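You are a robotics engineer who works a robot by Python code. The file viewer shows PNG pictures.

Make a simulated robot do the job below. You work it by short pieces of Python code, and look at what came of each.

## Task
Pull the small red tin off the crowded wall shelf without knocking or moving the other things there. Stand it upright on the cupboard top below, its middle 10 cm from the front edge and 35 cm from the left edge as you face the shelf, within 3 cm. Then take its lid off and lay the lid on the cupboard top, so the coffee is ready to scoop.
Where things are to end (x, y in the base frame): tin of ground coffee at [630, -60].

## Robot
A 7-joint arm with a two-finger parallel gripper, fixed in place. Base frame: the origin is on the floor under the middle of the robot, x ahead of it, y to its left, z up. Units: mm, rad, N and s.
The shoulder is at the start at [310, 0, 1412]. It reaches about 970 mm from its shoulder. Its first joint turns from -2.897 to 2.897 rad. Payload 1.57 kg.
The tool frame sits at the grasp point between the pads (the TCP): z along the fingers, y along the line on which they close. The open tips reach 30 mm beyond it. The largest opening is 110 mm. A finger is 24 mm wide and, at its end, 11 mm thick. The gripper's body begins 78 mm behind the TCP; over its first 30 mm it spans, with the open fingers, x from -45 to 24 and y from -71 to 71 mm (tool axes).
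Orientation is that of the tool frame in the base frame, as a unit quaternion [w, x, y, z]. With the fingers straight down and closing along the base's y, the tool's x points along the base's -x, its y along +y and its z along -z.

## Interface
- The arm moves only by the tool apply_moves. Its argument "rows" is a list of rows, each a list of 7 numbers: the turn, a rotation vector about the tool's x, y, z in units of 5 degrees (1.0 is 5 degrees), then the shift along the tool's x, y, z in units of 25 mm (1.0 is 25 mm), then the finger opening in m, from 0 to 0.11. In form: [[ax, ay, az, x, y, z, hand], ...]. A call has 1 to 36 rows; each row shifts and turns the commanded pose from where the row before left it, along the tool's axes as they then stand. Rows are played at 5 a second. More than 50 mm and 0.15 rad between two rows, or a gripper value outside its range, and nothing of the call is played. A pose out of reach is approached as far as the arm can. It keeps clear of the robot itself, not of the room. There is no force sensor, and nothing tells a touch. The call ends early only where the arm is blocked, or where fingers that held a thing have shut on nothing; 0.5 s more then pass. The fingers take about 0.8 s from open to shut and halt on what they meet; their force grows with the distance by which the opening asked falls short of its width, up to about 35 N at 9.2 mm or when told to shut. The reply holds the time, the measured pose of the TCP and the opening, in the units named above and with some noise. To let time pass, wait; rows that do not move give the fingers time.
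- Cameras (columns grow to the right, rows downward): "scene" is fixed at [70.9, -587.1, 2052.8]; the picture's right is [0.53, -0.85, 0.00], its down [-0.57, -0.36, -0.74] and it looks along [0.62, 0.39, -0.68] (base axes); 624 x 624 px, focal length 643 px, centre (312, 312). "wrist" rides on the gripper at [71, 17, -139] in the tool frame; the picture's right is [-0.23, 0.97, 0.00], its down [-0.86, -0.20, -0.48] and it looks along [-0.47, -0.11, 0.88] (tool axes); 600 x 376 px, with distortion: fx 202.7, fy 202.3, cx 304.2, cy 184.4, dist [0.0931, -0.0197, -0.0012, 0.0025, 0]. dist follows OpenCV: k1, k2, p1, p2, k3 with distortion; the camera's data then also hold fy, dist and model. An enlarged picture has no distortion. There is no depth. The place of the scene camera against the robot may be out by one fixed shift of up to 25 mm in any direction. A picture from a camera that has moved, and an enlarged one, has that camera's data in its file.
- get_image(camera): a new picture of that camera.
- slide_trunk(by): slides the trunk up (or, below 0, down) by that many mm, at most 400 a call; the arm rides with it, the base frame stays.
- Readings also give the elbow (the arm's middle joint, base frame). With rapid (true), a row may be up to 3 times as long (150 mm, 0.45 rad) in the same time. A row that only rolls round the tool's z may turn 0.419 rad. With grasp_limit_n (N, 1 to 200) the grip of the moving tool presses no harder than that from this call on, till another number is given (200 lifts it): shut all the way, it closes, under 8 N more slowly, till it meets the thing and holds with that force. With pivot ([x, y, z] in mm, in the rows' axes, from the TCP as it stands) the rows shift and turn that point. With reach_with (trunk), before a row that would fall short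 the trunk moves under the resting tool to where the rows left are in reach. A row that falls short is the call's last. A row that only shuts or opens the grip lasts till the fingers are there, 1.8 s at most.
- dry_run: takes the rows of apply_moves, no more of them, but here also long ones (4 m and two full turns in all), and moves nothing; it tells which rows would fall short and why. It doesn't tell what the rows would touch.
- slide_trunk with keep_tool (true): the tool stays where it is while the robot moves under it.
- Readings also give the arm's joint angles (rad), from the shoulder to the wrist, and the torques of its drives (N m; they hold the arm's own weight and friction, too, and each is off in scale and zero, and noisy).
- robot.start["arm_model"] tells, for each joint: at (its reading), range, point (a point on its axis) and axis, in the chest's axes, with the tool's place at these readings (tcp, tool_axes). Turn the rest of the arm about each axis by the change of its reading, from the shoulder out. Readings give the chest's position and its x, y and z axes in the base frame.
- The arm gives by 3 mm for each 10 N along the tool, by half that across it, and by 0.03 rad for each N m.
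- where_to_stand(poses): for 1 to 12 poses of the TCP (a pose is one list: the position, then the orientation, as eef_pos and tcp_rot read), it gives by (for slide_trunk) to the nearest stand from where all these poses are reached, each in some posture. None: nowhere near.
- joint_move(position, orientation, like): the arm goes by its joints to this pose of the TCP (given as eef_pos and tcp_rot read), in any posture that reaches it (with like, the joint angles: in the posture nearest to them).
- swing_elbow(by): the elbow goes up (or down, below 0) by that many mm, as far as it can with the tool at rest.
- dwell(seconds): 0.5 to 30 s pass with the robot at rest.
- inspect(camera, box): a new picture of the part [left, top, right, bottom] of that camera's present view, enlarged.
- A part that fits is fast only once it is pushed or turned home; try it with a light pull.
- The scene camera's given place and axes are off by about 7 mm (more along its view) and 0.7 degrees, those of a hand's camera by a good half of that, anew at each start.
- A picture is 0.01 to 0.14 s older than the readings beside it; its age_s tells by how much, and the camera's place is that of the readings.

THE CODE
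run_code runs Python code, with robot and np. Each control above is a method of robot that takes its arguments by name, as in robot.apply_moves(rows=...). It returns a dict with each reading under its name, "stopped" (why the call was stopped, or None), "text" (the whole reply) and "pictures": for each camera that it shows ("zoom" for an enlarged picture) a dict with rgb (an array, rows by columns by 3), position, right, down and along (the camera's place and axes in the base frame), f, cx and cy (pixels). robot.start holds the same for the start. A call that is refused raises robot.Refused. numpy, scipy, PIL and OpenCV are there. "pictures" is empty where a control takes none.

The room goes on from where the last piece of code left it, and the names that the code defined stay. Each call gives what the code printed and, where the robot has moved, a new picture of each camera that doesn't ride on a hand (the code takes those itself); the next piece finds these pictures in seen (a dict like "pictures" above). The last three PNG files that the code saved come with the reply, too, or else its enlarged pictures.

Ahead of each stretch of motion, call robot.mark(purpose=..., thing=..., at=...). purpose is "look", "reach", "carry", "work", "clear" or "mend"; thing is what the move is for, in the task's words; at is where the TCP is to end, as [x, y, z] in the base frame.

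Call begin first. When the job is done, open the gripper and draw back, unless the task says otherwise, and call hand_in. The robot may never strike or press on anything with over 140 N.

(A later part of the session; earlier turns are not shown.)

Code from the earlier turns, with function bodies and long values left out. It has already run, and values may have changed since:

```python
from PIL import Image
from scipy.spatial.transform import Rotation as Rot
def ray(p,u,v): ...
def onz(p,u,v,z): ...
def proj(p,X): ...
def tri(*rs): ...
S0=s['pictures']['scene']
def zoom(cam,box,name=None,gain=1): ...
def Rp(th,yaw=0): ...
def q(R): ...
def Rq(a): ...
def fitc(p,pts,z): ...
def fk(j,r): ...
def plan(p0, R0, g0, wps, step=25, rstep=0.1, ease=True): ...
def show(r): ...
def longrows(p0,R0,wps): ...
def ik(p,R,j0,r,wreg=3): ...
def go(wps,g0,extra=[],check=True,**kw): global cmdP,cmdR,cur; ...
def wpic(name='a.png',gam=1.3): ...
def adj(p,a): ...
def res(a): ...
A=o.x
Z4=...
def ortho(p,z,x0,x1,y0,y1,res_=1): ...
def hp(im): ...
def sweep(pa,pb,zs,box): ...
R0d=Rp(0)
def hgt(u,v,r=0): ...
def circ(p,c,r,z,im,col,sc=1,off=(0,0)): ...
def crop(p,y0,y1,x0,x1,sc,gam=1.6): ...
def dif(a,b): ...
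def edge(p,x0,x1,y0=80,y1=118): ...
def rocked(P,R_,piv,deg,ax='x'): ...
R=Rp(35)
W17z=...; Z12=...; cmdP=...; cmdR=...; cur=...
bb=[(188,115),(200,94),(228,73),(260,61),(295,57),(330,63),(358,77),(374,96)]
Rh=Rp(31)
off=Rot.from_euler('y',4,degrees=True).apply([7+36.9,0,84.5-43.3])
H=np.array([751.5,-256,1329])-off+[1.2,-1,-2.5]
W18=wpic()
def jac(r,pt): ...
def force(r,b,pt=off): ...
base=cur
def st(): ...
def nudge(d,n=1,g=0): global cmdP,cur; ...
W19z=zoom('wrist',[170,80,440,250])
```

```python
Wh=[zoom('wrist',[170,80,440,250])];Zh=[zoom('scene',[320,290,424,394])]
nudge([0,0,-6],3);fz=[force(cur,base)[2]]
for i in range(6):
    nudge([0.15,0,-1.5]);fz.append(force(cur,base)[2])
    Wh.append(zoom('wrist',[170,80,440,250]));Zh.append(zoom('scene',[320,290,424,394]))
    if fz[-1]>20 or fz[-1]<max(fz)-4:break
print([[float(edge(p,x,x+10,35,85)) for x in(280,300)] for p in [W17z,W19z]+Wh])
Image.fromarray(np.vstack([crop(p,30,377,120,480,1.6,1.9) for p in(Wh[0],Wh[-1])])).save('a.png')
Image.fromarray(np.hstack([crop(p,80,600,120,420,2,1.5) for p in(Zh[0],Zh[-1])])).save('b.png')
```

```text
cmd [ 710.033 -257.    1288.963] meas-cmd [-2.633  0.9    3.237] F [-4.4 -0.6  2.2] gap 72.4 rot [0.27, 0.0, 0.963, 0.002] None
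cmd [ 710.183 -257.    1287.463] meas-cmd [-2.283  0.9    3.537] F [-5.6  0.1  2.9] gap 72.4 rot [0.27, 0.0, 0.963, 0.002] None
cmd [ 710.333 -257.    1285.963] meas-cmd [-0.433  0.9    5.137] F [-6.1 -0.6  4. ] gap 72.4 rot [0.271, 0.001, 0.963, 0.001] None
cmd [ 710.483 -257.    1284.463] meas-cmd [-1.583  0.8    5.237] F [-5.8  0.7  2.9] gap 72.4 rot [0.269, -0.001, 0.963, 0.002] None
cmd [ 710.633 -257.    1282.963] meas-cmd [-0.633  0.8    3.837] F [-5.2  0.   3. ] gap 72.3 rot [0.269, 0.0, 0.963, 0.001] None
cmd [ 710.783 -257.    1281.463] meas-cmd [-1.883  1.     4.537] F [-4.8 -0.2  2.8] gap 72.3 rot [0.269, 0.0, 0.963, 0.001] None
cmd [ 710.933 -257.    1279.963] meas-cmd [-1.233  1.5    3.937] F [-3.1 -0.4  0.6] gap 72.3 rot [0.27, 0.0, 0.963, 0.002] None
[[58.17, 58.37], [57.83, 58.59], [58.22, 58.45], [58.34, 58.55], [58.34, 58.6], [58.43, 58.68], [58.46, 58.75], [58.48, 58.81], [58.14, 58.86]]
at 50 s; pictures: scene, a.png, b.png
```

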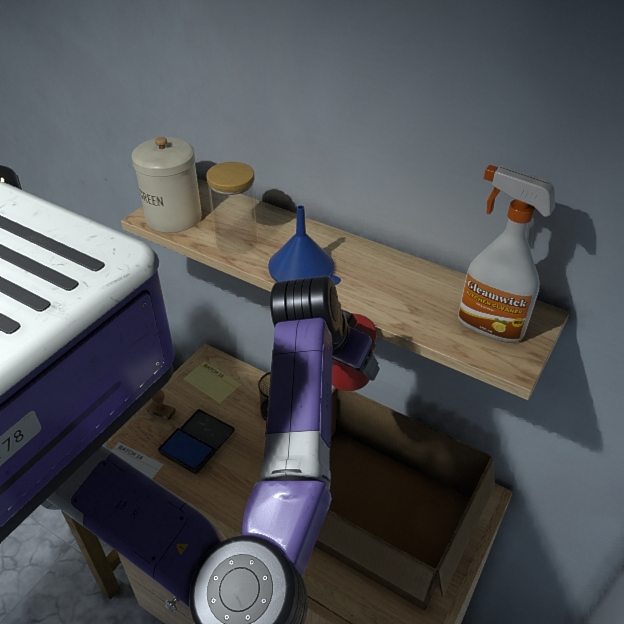

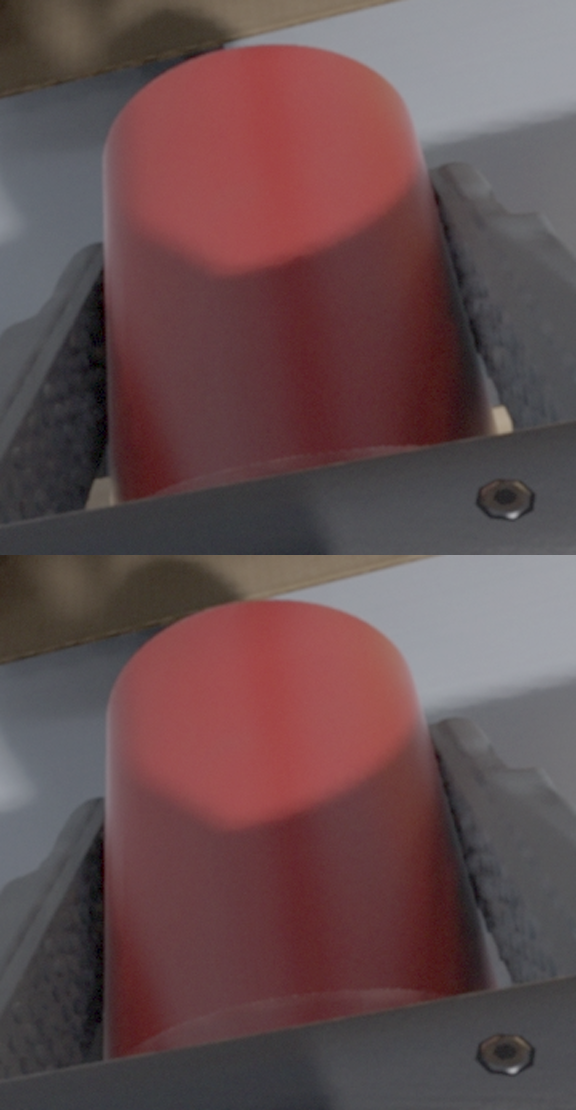

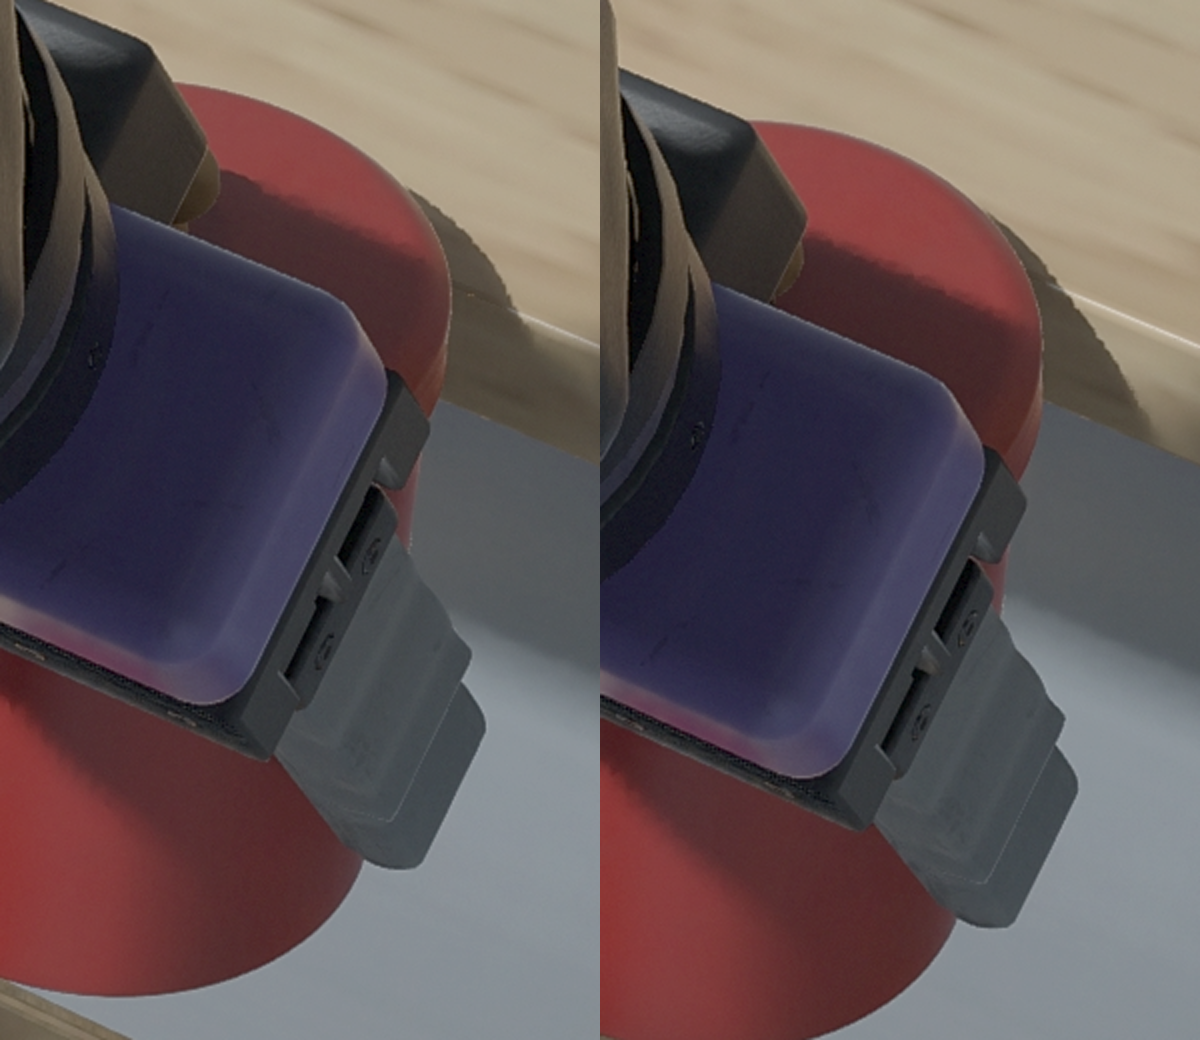

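```python
robot.mark(purpose='carry',thing='small red tin',at=[627,-57,864])
go([(cmdP+[-7,0,0],Rh,0),([682,-254,1270],R,0)],0,step=7,rstep=0.025)
W20z=zoom('wrist',[170,80,440,250]);Z15=zoom('scene',[310,300,414,404],'b.png',1.5)
Image.fromarray(np.vstack([crop(p,250,377,120,480,2.5,2.1) for p in(Wh[0],Wh[-1],W20z)])).save('a.png')
```

```text
stopped None
time 52.1
eef_pos [681.2, -252.6, 1274.3]
tcp_rot [0.3, -0.001, 0.954, -0.001]
finger_gap 72.3
joint angles [1.848, 1.443, -1.286, 2.356, 1.391, -1.325, 0.497]
joint torques [0.69, 17.46, 9.15, 0.11, 0.42, 0.87, 0.03]
elbow [241.4, -376.3, 1373.9]
chest position [310.2, -1.1, 1409.1]
cmd [ 682. -254. 1270.] 7
at 52 s; pictures: scene, b.png, a.png
```

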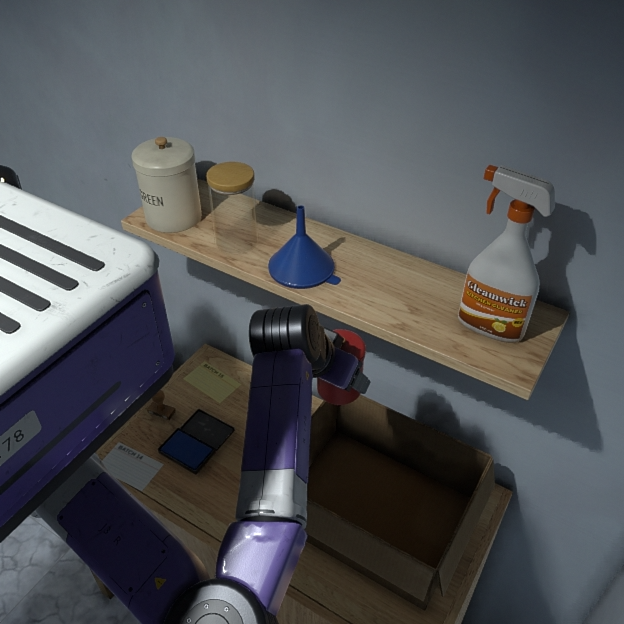

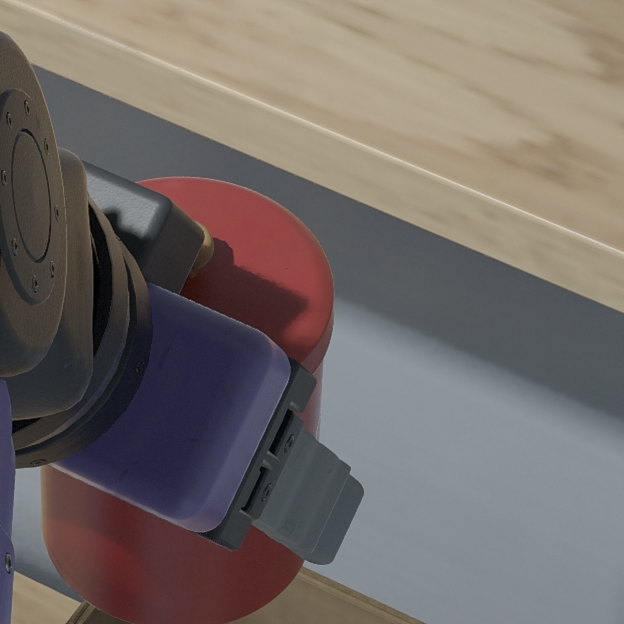

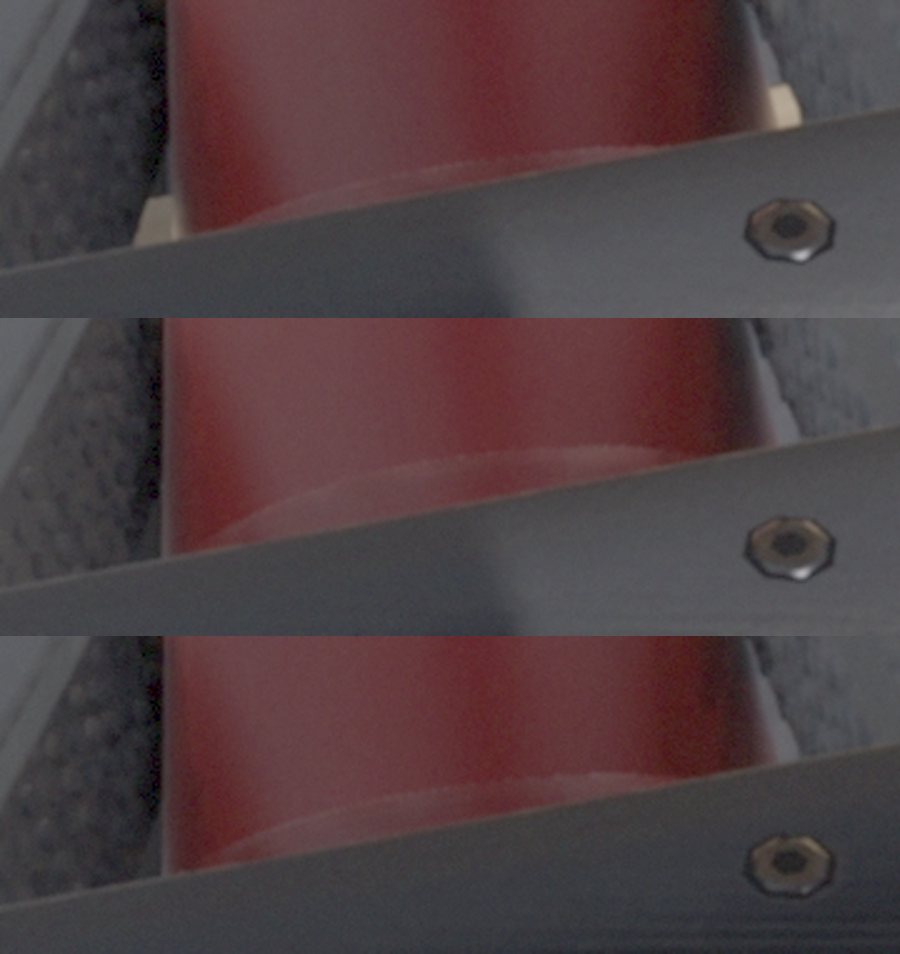

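```python
robot.mark(purpose='carry',thing='small red tin',at=[626,-57,864])
ok=go([([677,-238,1205],R,0),([695,-160,1108],R,0),([695,-62,1064],R,0),([660,-56,1000],R,0),([634,-57,940],R,0),([627,-58,890],R,0),([627,-58,866],R,0)],0,step=25)
if ok:
    base=cur;nudge([0,0,-5.8],2)
    W21z=zoom('wrist',[170,80,440,250],'a.png',1.6);Z16=zoom('scene',[190,420,294,524],'b.png',1.6)
```

```text
stopped None
time 57.8
eef_pos [625.7, -57.5, 870.1]
tcp_rot [0.298, 0.0, 0.954, -0.001]
finger_gap 72.3
joint angles [1.894, 0.916, -2.543, 2.222, -0.024, -1.018, 0.955]
joint torques [0.51, 10.12, 5.2, 8.83, 0.24, 0.7, 0.0]
elbow [241.7, -276.7, 1156.2]
chest position [310.7, -1.3, 1411.4]
cmd [627. -58. 866.] 23
cmd [627.  -58.  860.2] meas-cmd [-0.4  0.3  5.1] F [-0.7 -0.5  7.9] gap 72.3 rot [0.3, -0.001, 0.954, -0.002] None
at 58 s; pictures: scene, a.png, b.png
```

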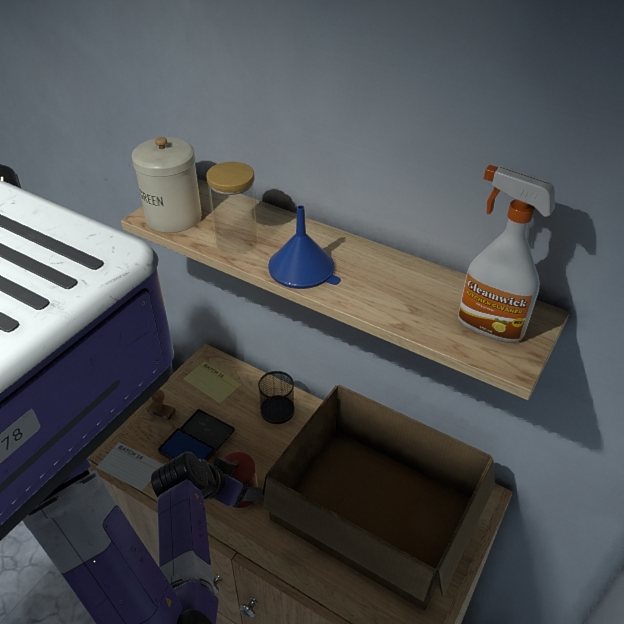

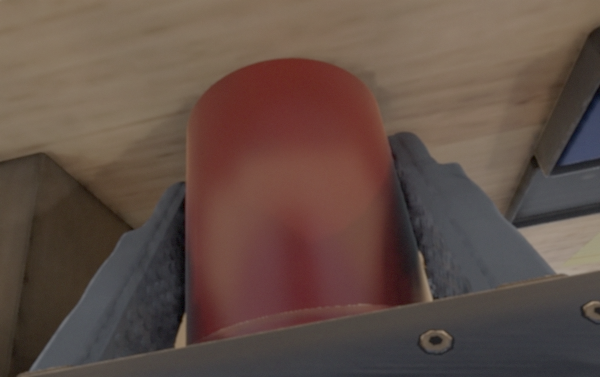

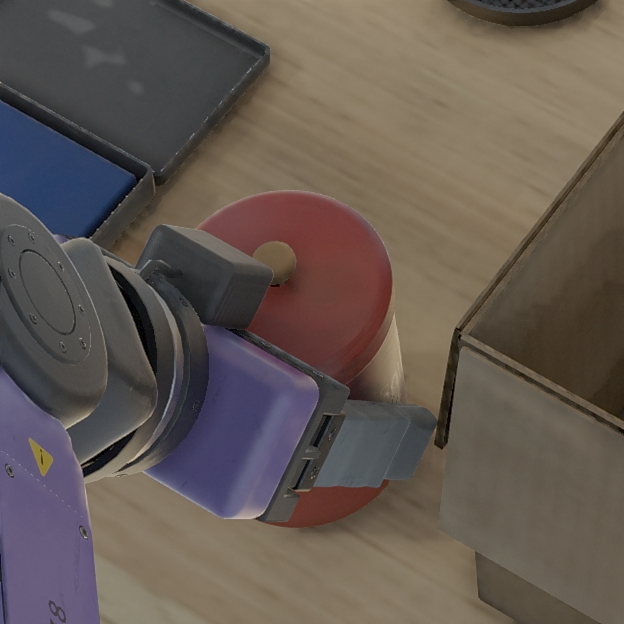

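```python
print('knob',onz(adj(Z16,A),274,262,933))
wp=[([625,-58.5,908],Rp(31),96),([627,-59,963],Rp(13),96),([631,-59.7,974],R0d,50)]
rows,_=plan(cmdP,cmdR,96,wp,step=22)
t=robot.dry_run(rows=rows)['text'];print(t)
if t.startswith('every'):
    robot.mark(purpose='clear',thing='small red tin',at=[626,-57,864])
    cur=robot.apply_moves(rows=[[0,0,0,0,0,0,0.096]])
    robot.mark(purpose='reach',thing='lid of the tin',at=[630,-59,957])
    go(wp,96,step=22)
    W22z=zoom('wrist',[200,70,408,200],'b.png',1.6)
```

```text
knob [630.623 -58.7   933.   ]
every row is in reach
stopped None
time 61.5
eef_pos [630.2, -58.7, 977.1]
tcp_rot [-0.001, -0.002, 1.0, 0.001]
finger_gap 49.8
joint angles [1.414, 0.99, -1.885, 2.264, 0.935, -1.723, 0.89]
joint torques [1.95, 13.98, 6.67, 6.52, 0.7, 0.11, 0.1]
elbow [394.7, -302.6, 1193.2]
chest position [310.8, -1.4, 1411.7]
cmd [631.  -59.7 974. ] 10
at 62 s; pictures: scene, b.png
```

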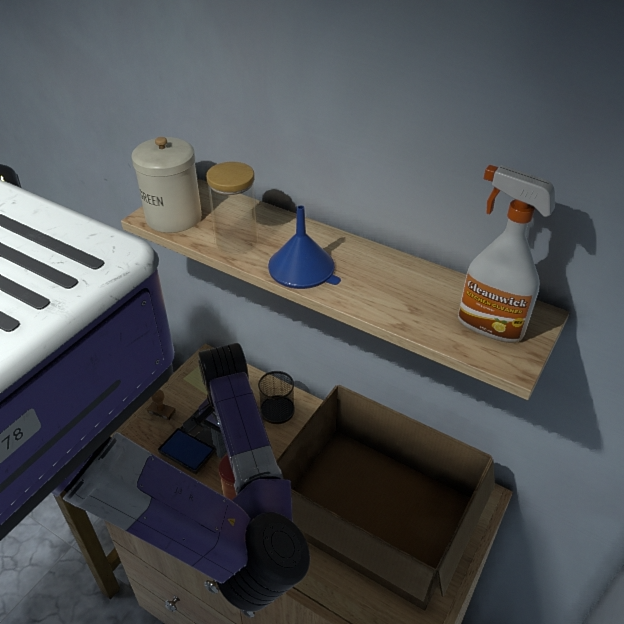

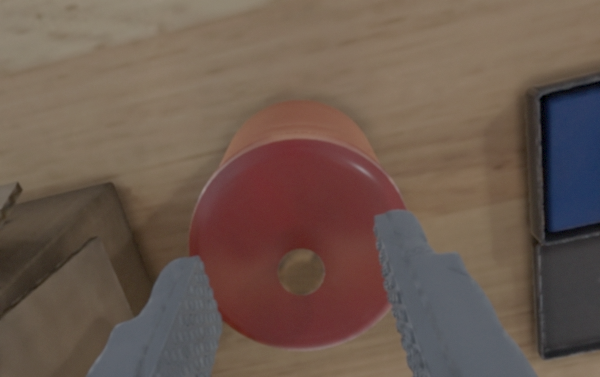

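```python
K=onz(adj(W22z,A),301,272,934);print(K)
tgt=np.array([K[0]+1.2,K[1]-1.1,953.8])
robot.mark(purpose='reach',thing='lid of the tin',at=[float(K[0]),float(K[1]),957])
go([(tgt,R0d,32)],50,extra=[0],step=14,grasp_limit_n=20)
k0=cur
W23z=zoom('wrist',[200,70,408,200],'a.png',1.6);Z17=zoom('scene',[190,420,294,524])
if 10<cur['finger_gap']<19:
    robot.mark(purpose='work',thing='lid of the tin',at=[float(K[0]),float(K[1]),967])
    go([(cmdP+[0,0,10],R0d,0)],0,step=3.4,ease=False)
    W24z=zoom('wrist',[200,70,408,200],'b.png',1.6)
    Z18=zoom('scene',[190,420,294,524])
    for p in(W23z,W24z):print([float(edge(p,x,x+10)) for x in range(270,330,10)])
    Image.fromarray(np.hstack([crop(p,220,540,130,290,3) for p in(Z17,Z18)])).save('c.png')
```

```text
[635.386 -59.115 934.   ]
stopped None
time 63.7
eef_pos [636.2, -59.2, 956.3]
tcp_rot [-0.003, 0.0, 1.0, 0.001]
finger_gap 13.7
joint angles [1.408, 0.97, -1.915, 2.208, 0.901, -1.688, 0.867]
joint torques [0.56, 14.3, 7.24, 5.82, 0.79, 0.01, 0.04]
elbow [393.4, -297.0, 1185.4]
chest position [310.8, -1.4, 1411.7]
cmd [636.586 -60.215 953.8  ] 5
stopped None
time 64.7
eef_pos [636.5, -59.7, 966.1]
tcp_rot [-0.003, 0.0, 1.0, 0.001]
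finger_gap 13.7
joint angles [1.405, 0.977, -1.892, 2.225, 0.92, -1.707, 0.876]
joint torques [0.94, 14.4, 7.25, 6.29, 0.82, 0.01, 0.06]
elbow [397.1, -299.5, 1190.4]
chest position [310.9, -1.4, 1411.6]
cmd [636.586 -60.215 963.8  ] 3
[94.74, 92.74, 91.6, 91.62, 92.79, 95.71]
[91.69, 89.19, 88.01, 87.9, 89.07, 92.05]
at 65 s; pictures: scene, a.png, b.png, c.png
```

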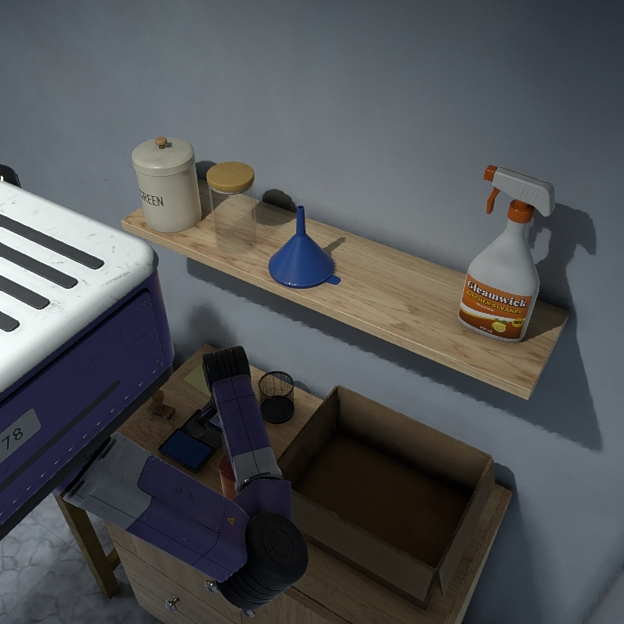

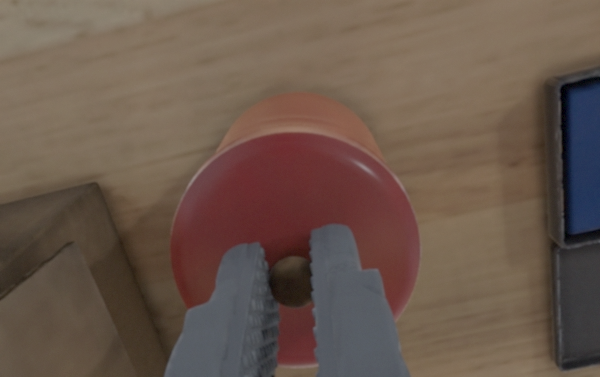

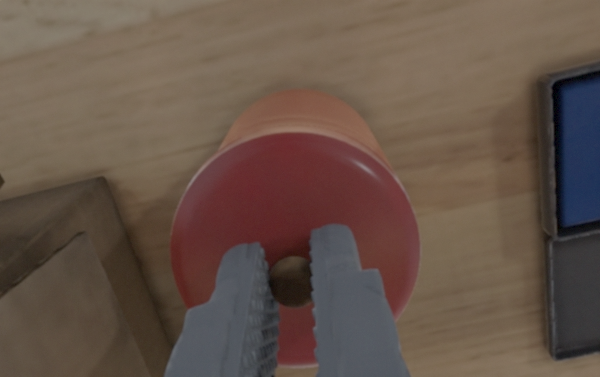

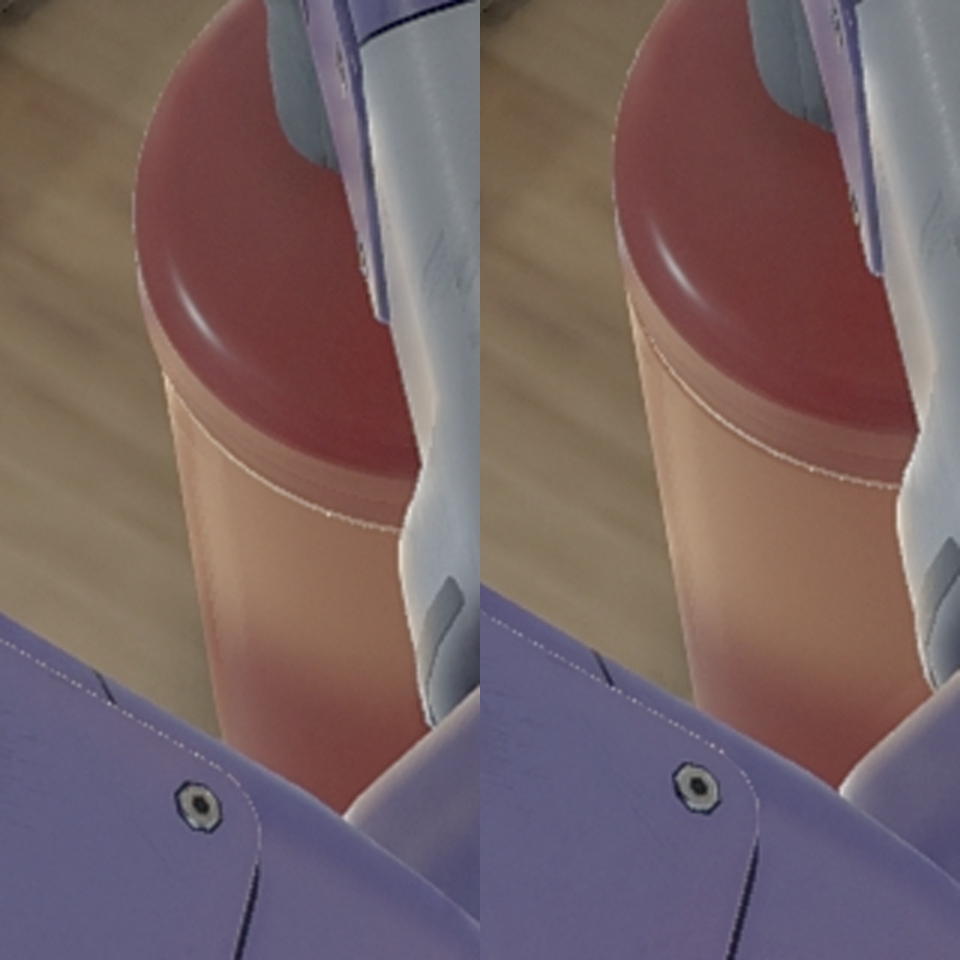

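```python
o_,d_=ray(adj(W18,A),530,129);br=o_+d_*(945-o_[0])/d_[0];print('bracket',br)
assert br[1]>70
robot.mark(purpose='carry',thing='lid of the tin',at=[736,-31,872])
ok=go([(cmdP+[0.5,0,15],R0d,0),([680,-48,983],R0d,0),([728,-34,976],R0d,0),([737,-32,935],R0d,0),([737,-32,876],R0d,0)],0,step=18)
if ok:
    base=cur;Wl0=zoom('wrist',[200,70,408,200])
    nudge([0,0,-7],2)
    W25=wpic();Wl1=zoom('wrist',[200,70,408,200],'b.png',1.6)
    Z19=zoom('scene',[190,400,314,524],'c.png',1.6)
```

```text
bracket [ 945.     137.771 1134.421]
stopped None
time 67.9
eef_pos [737.2, -29.9, 878.2]
tcp_rot [-0.003, 0.0, 1.0, 0.001]
finger_gap 13.7
joint angles [1.101, 0.89, -1.799, 1.768, 0.862, -1.525, 0.768]
joint torques [1.11, 16.29, 7.41, 6.82, 0.75, 0.05, 0.08]
elbow [474.2, -246.8, 1162.4]
chest position [310.8, 0.0, 1410.4]
cmd [737. -32. 876.] 14
cmd [737. -32. 869.] meas-cmd [0.3 1.3 2. ] F [-1.  -0.2  1.4] gap 13.7 rot [-0.003, 0.0, 1.0, 0.0] None
at 69 s; pictures: scene, a.png, b.png, c.png
```

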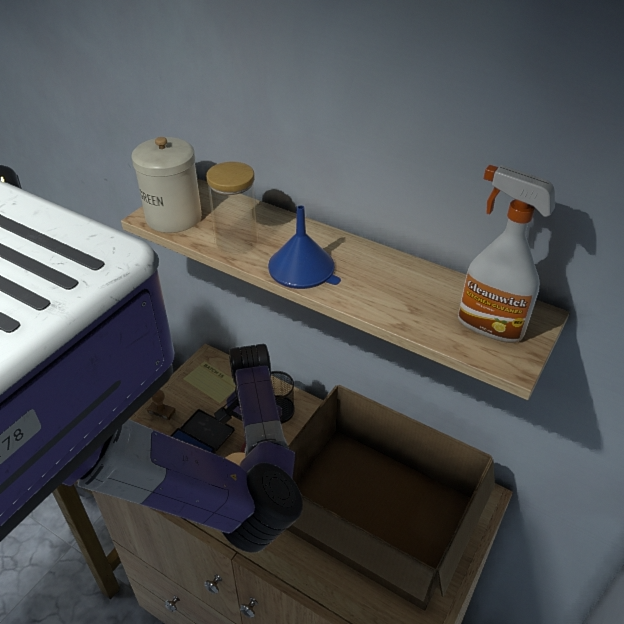

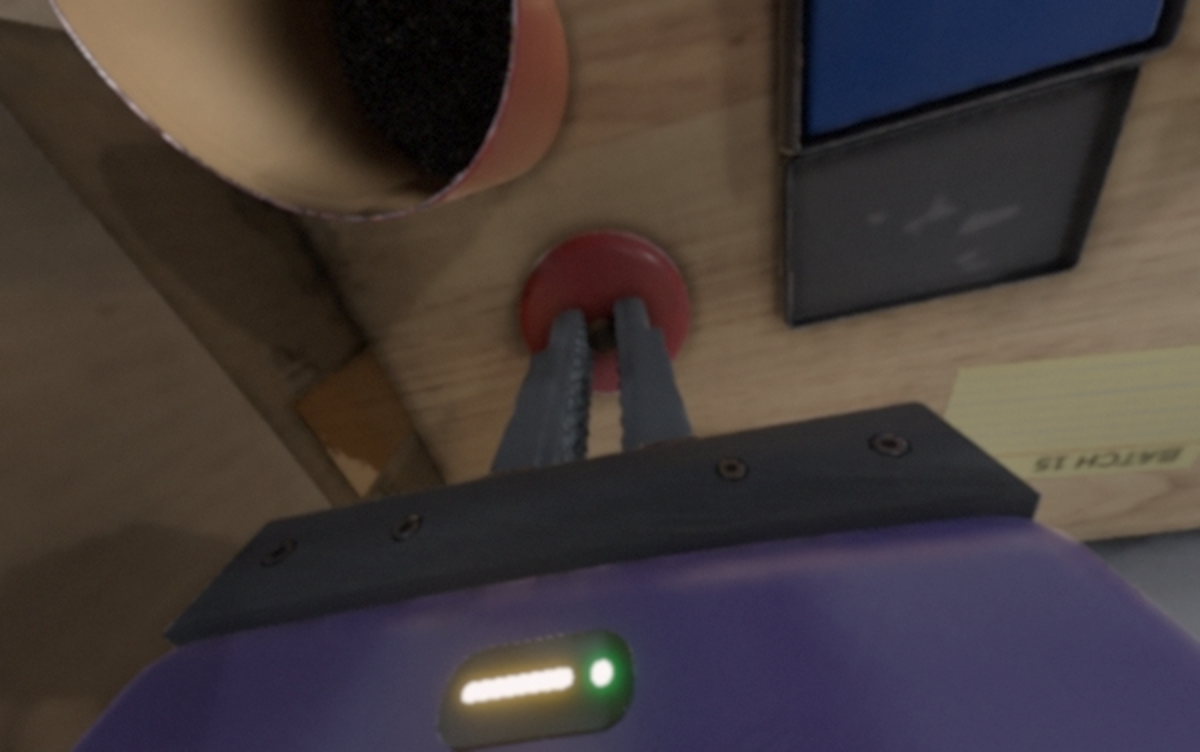

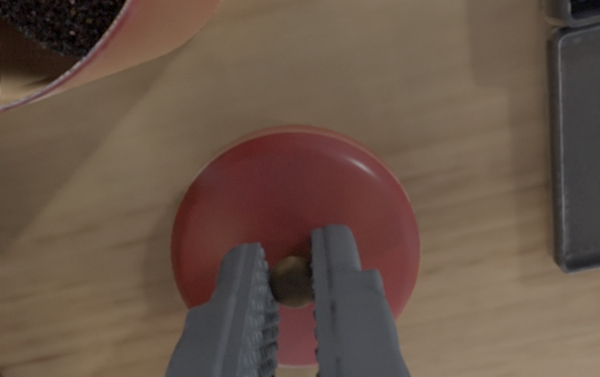

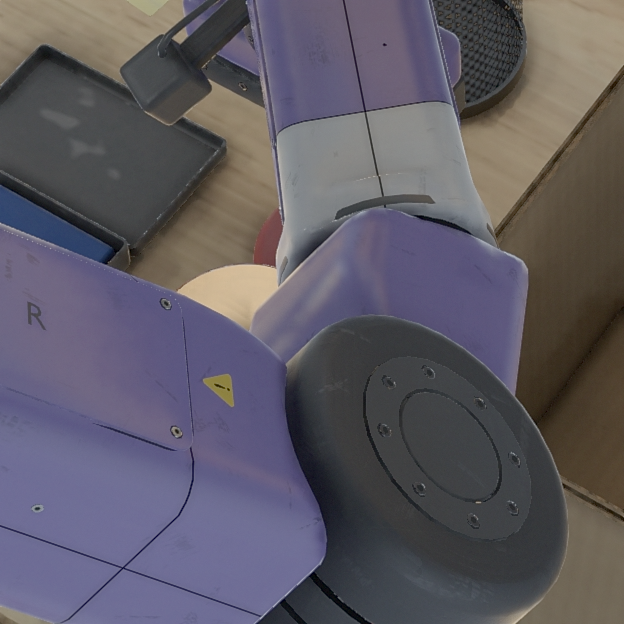

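```python
nudge([0,0,-1.2])
robot.mark(purpose='clear',thing='lid of the tin',at=[640,-50,1070])
wp=[([736,-32,925],R0d,60),([705,-36,985],R0d,70),([660,-45,1025],R0d,80),([640,-50,1068],R0d,80)]
rows,poses=plan(cmdP,cmdR,45,wp,step=26)
rows=[[0,0,0,0,0,0,0.045]]+rows
t=robot.dry_run(rows=rows)['text'];print(t)
if t.startswith('every'):
    cur=robot.apply_moves(rows=rows);cmdP,cmdR=poses[-1];show(cur)
    W26=wpic();W26z=zoom('wrist',[200,60,408,190],'b.png',1.6)
    Se=robot.get_image(camera='scene')['pictures']['scene']
    Image.fromarray(np.hstack([S0['rgb'],Se['rgb']])).save('c.png')
```

```text
cmd [737.  -32.  867.8] meas-cmd [0.1 1.  2.7] F [0.2 1.  2.4] gap 13.7 rot [-0.002, 0.0, 1.0, 0.0] None
every row is in reach
stopped None
time 72.4
eef_pos [638.3, -49.4, 1071.7]
tcp_rot [-0.001, -0.001, 1.0, -0.001]
finger_gap 78.5
joint angles [1.267, 1.251, -1.723, 2.365, 1.239, -1.698, 1.1]
joint torques [0.58, 15.65, 8.06, 3.9, 0.87, 0.02, 0.02]
elbow [453.1, -334.0, 1285.6]
chest position [310.7, -0.2, 1410.9]
at 72 s; pictures: scene, a.png, b.png, c.png
```

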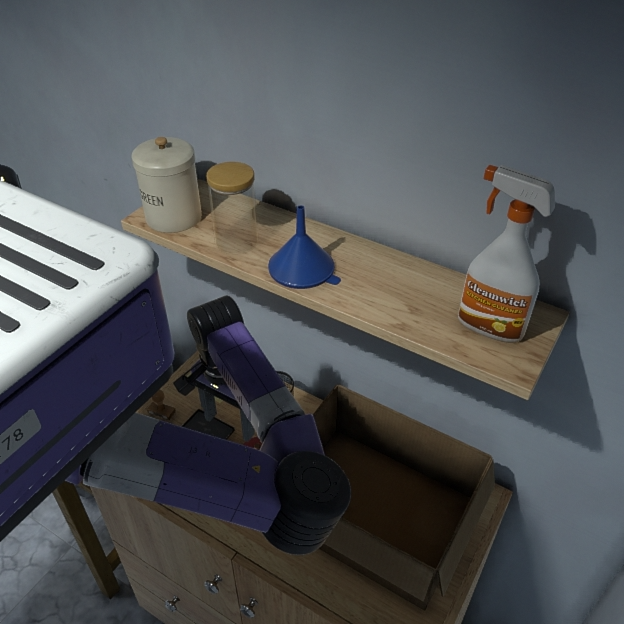

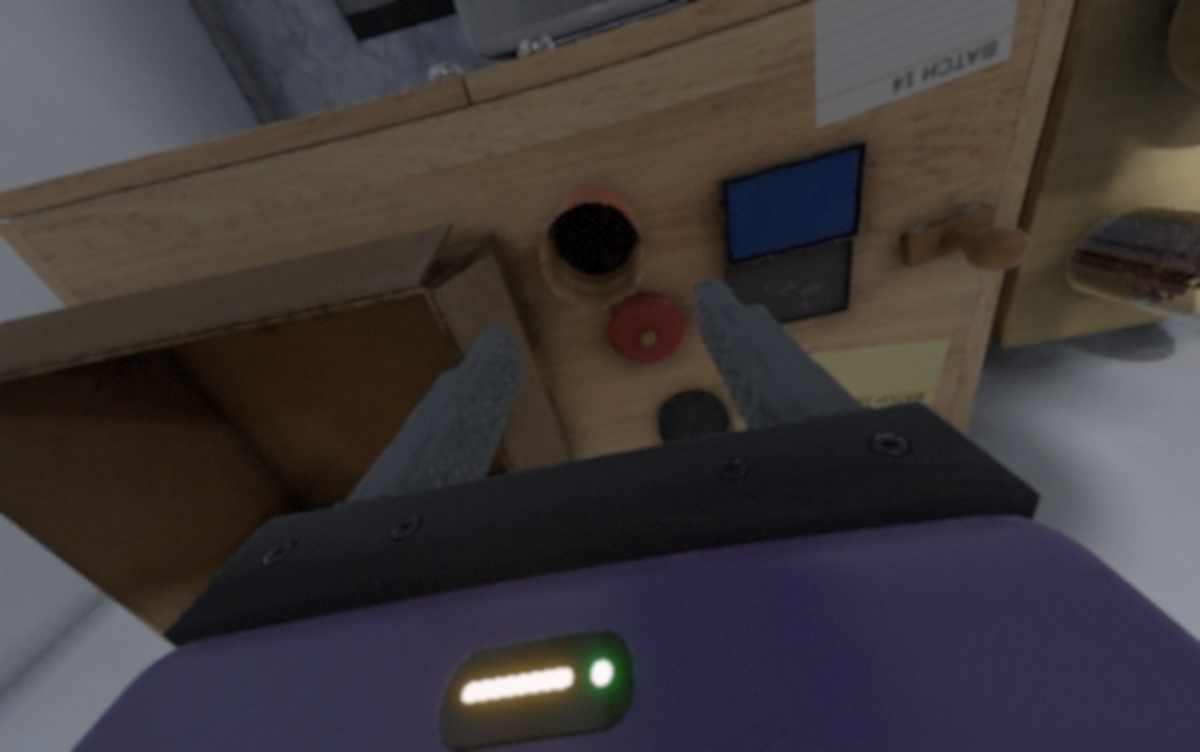

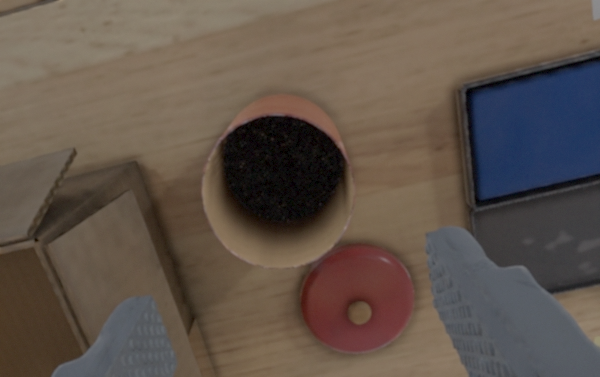

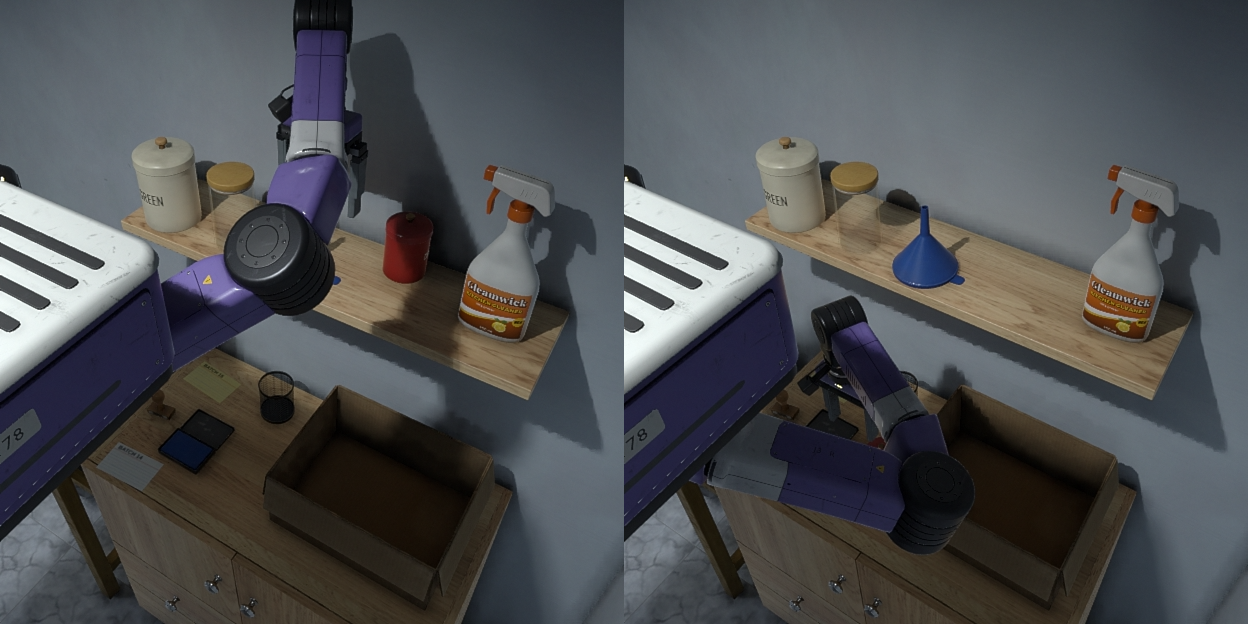

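```python
p=adj(W26z,A)
print('rim',fitc(p,[(202,190),(212,152),(240,123),(277,114),(315,125),(345,157),(354,195),(340,237),(280,267),(235,254),(209,222)],917))
print('lid',onz(p,359,313,849))
print('front',onz(adj(W26,A),235,52,821),'left',onz(adj(W26,A),524,50,821))
```

```text
rim (array([635.137, -60.204,  36.544]), np.float64(0.3229251988474715))
lid [736.747 -33.692 849.   ]
front [ 522.757 -132.597  821.   ] left [628.74  288.454 821.   ]
at 72 s; pictures: none, as the robot has not moved
```

Request:
hand_in()

```text
Handed in.
```

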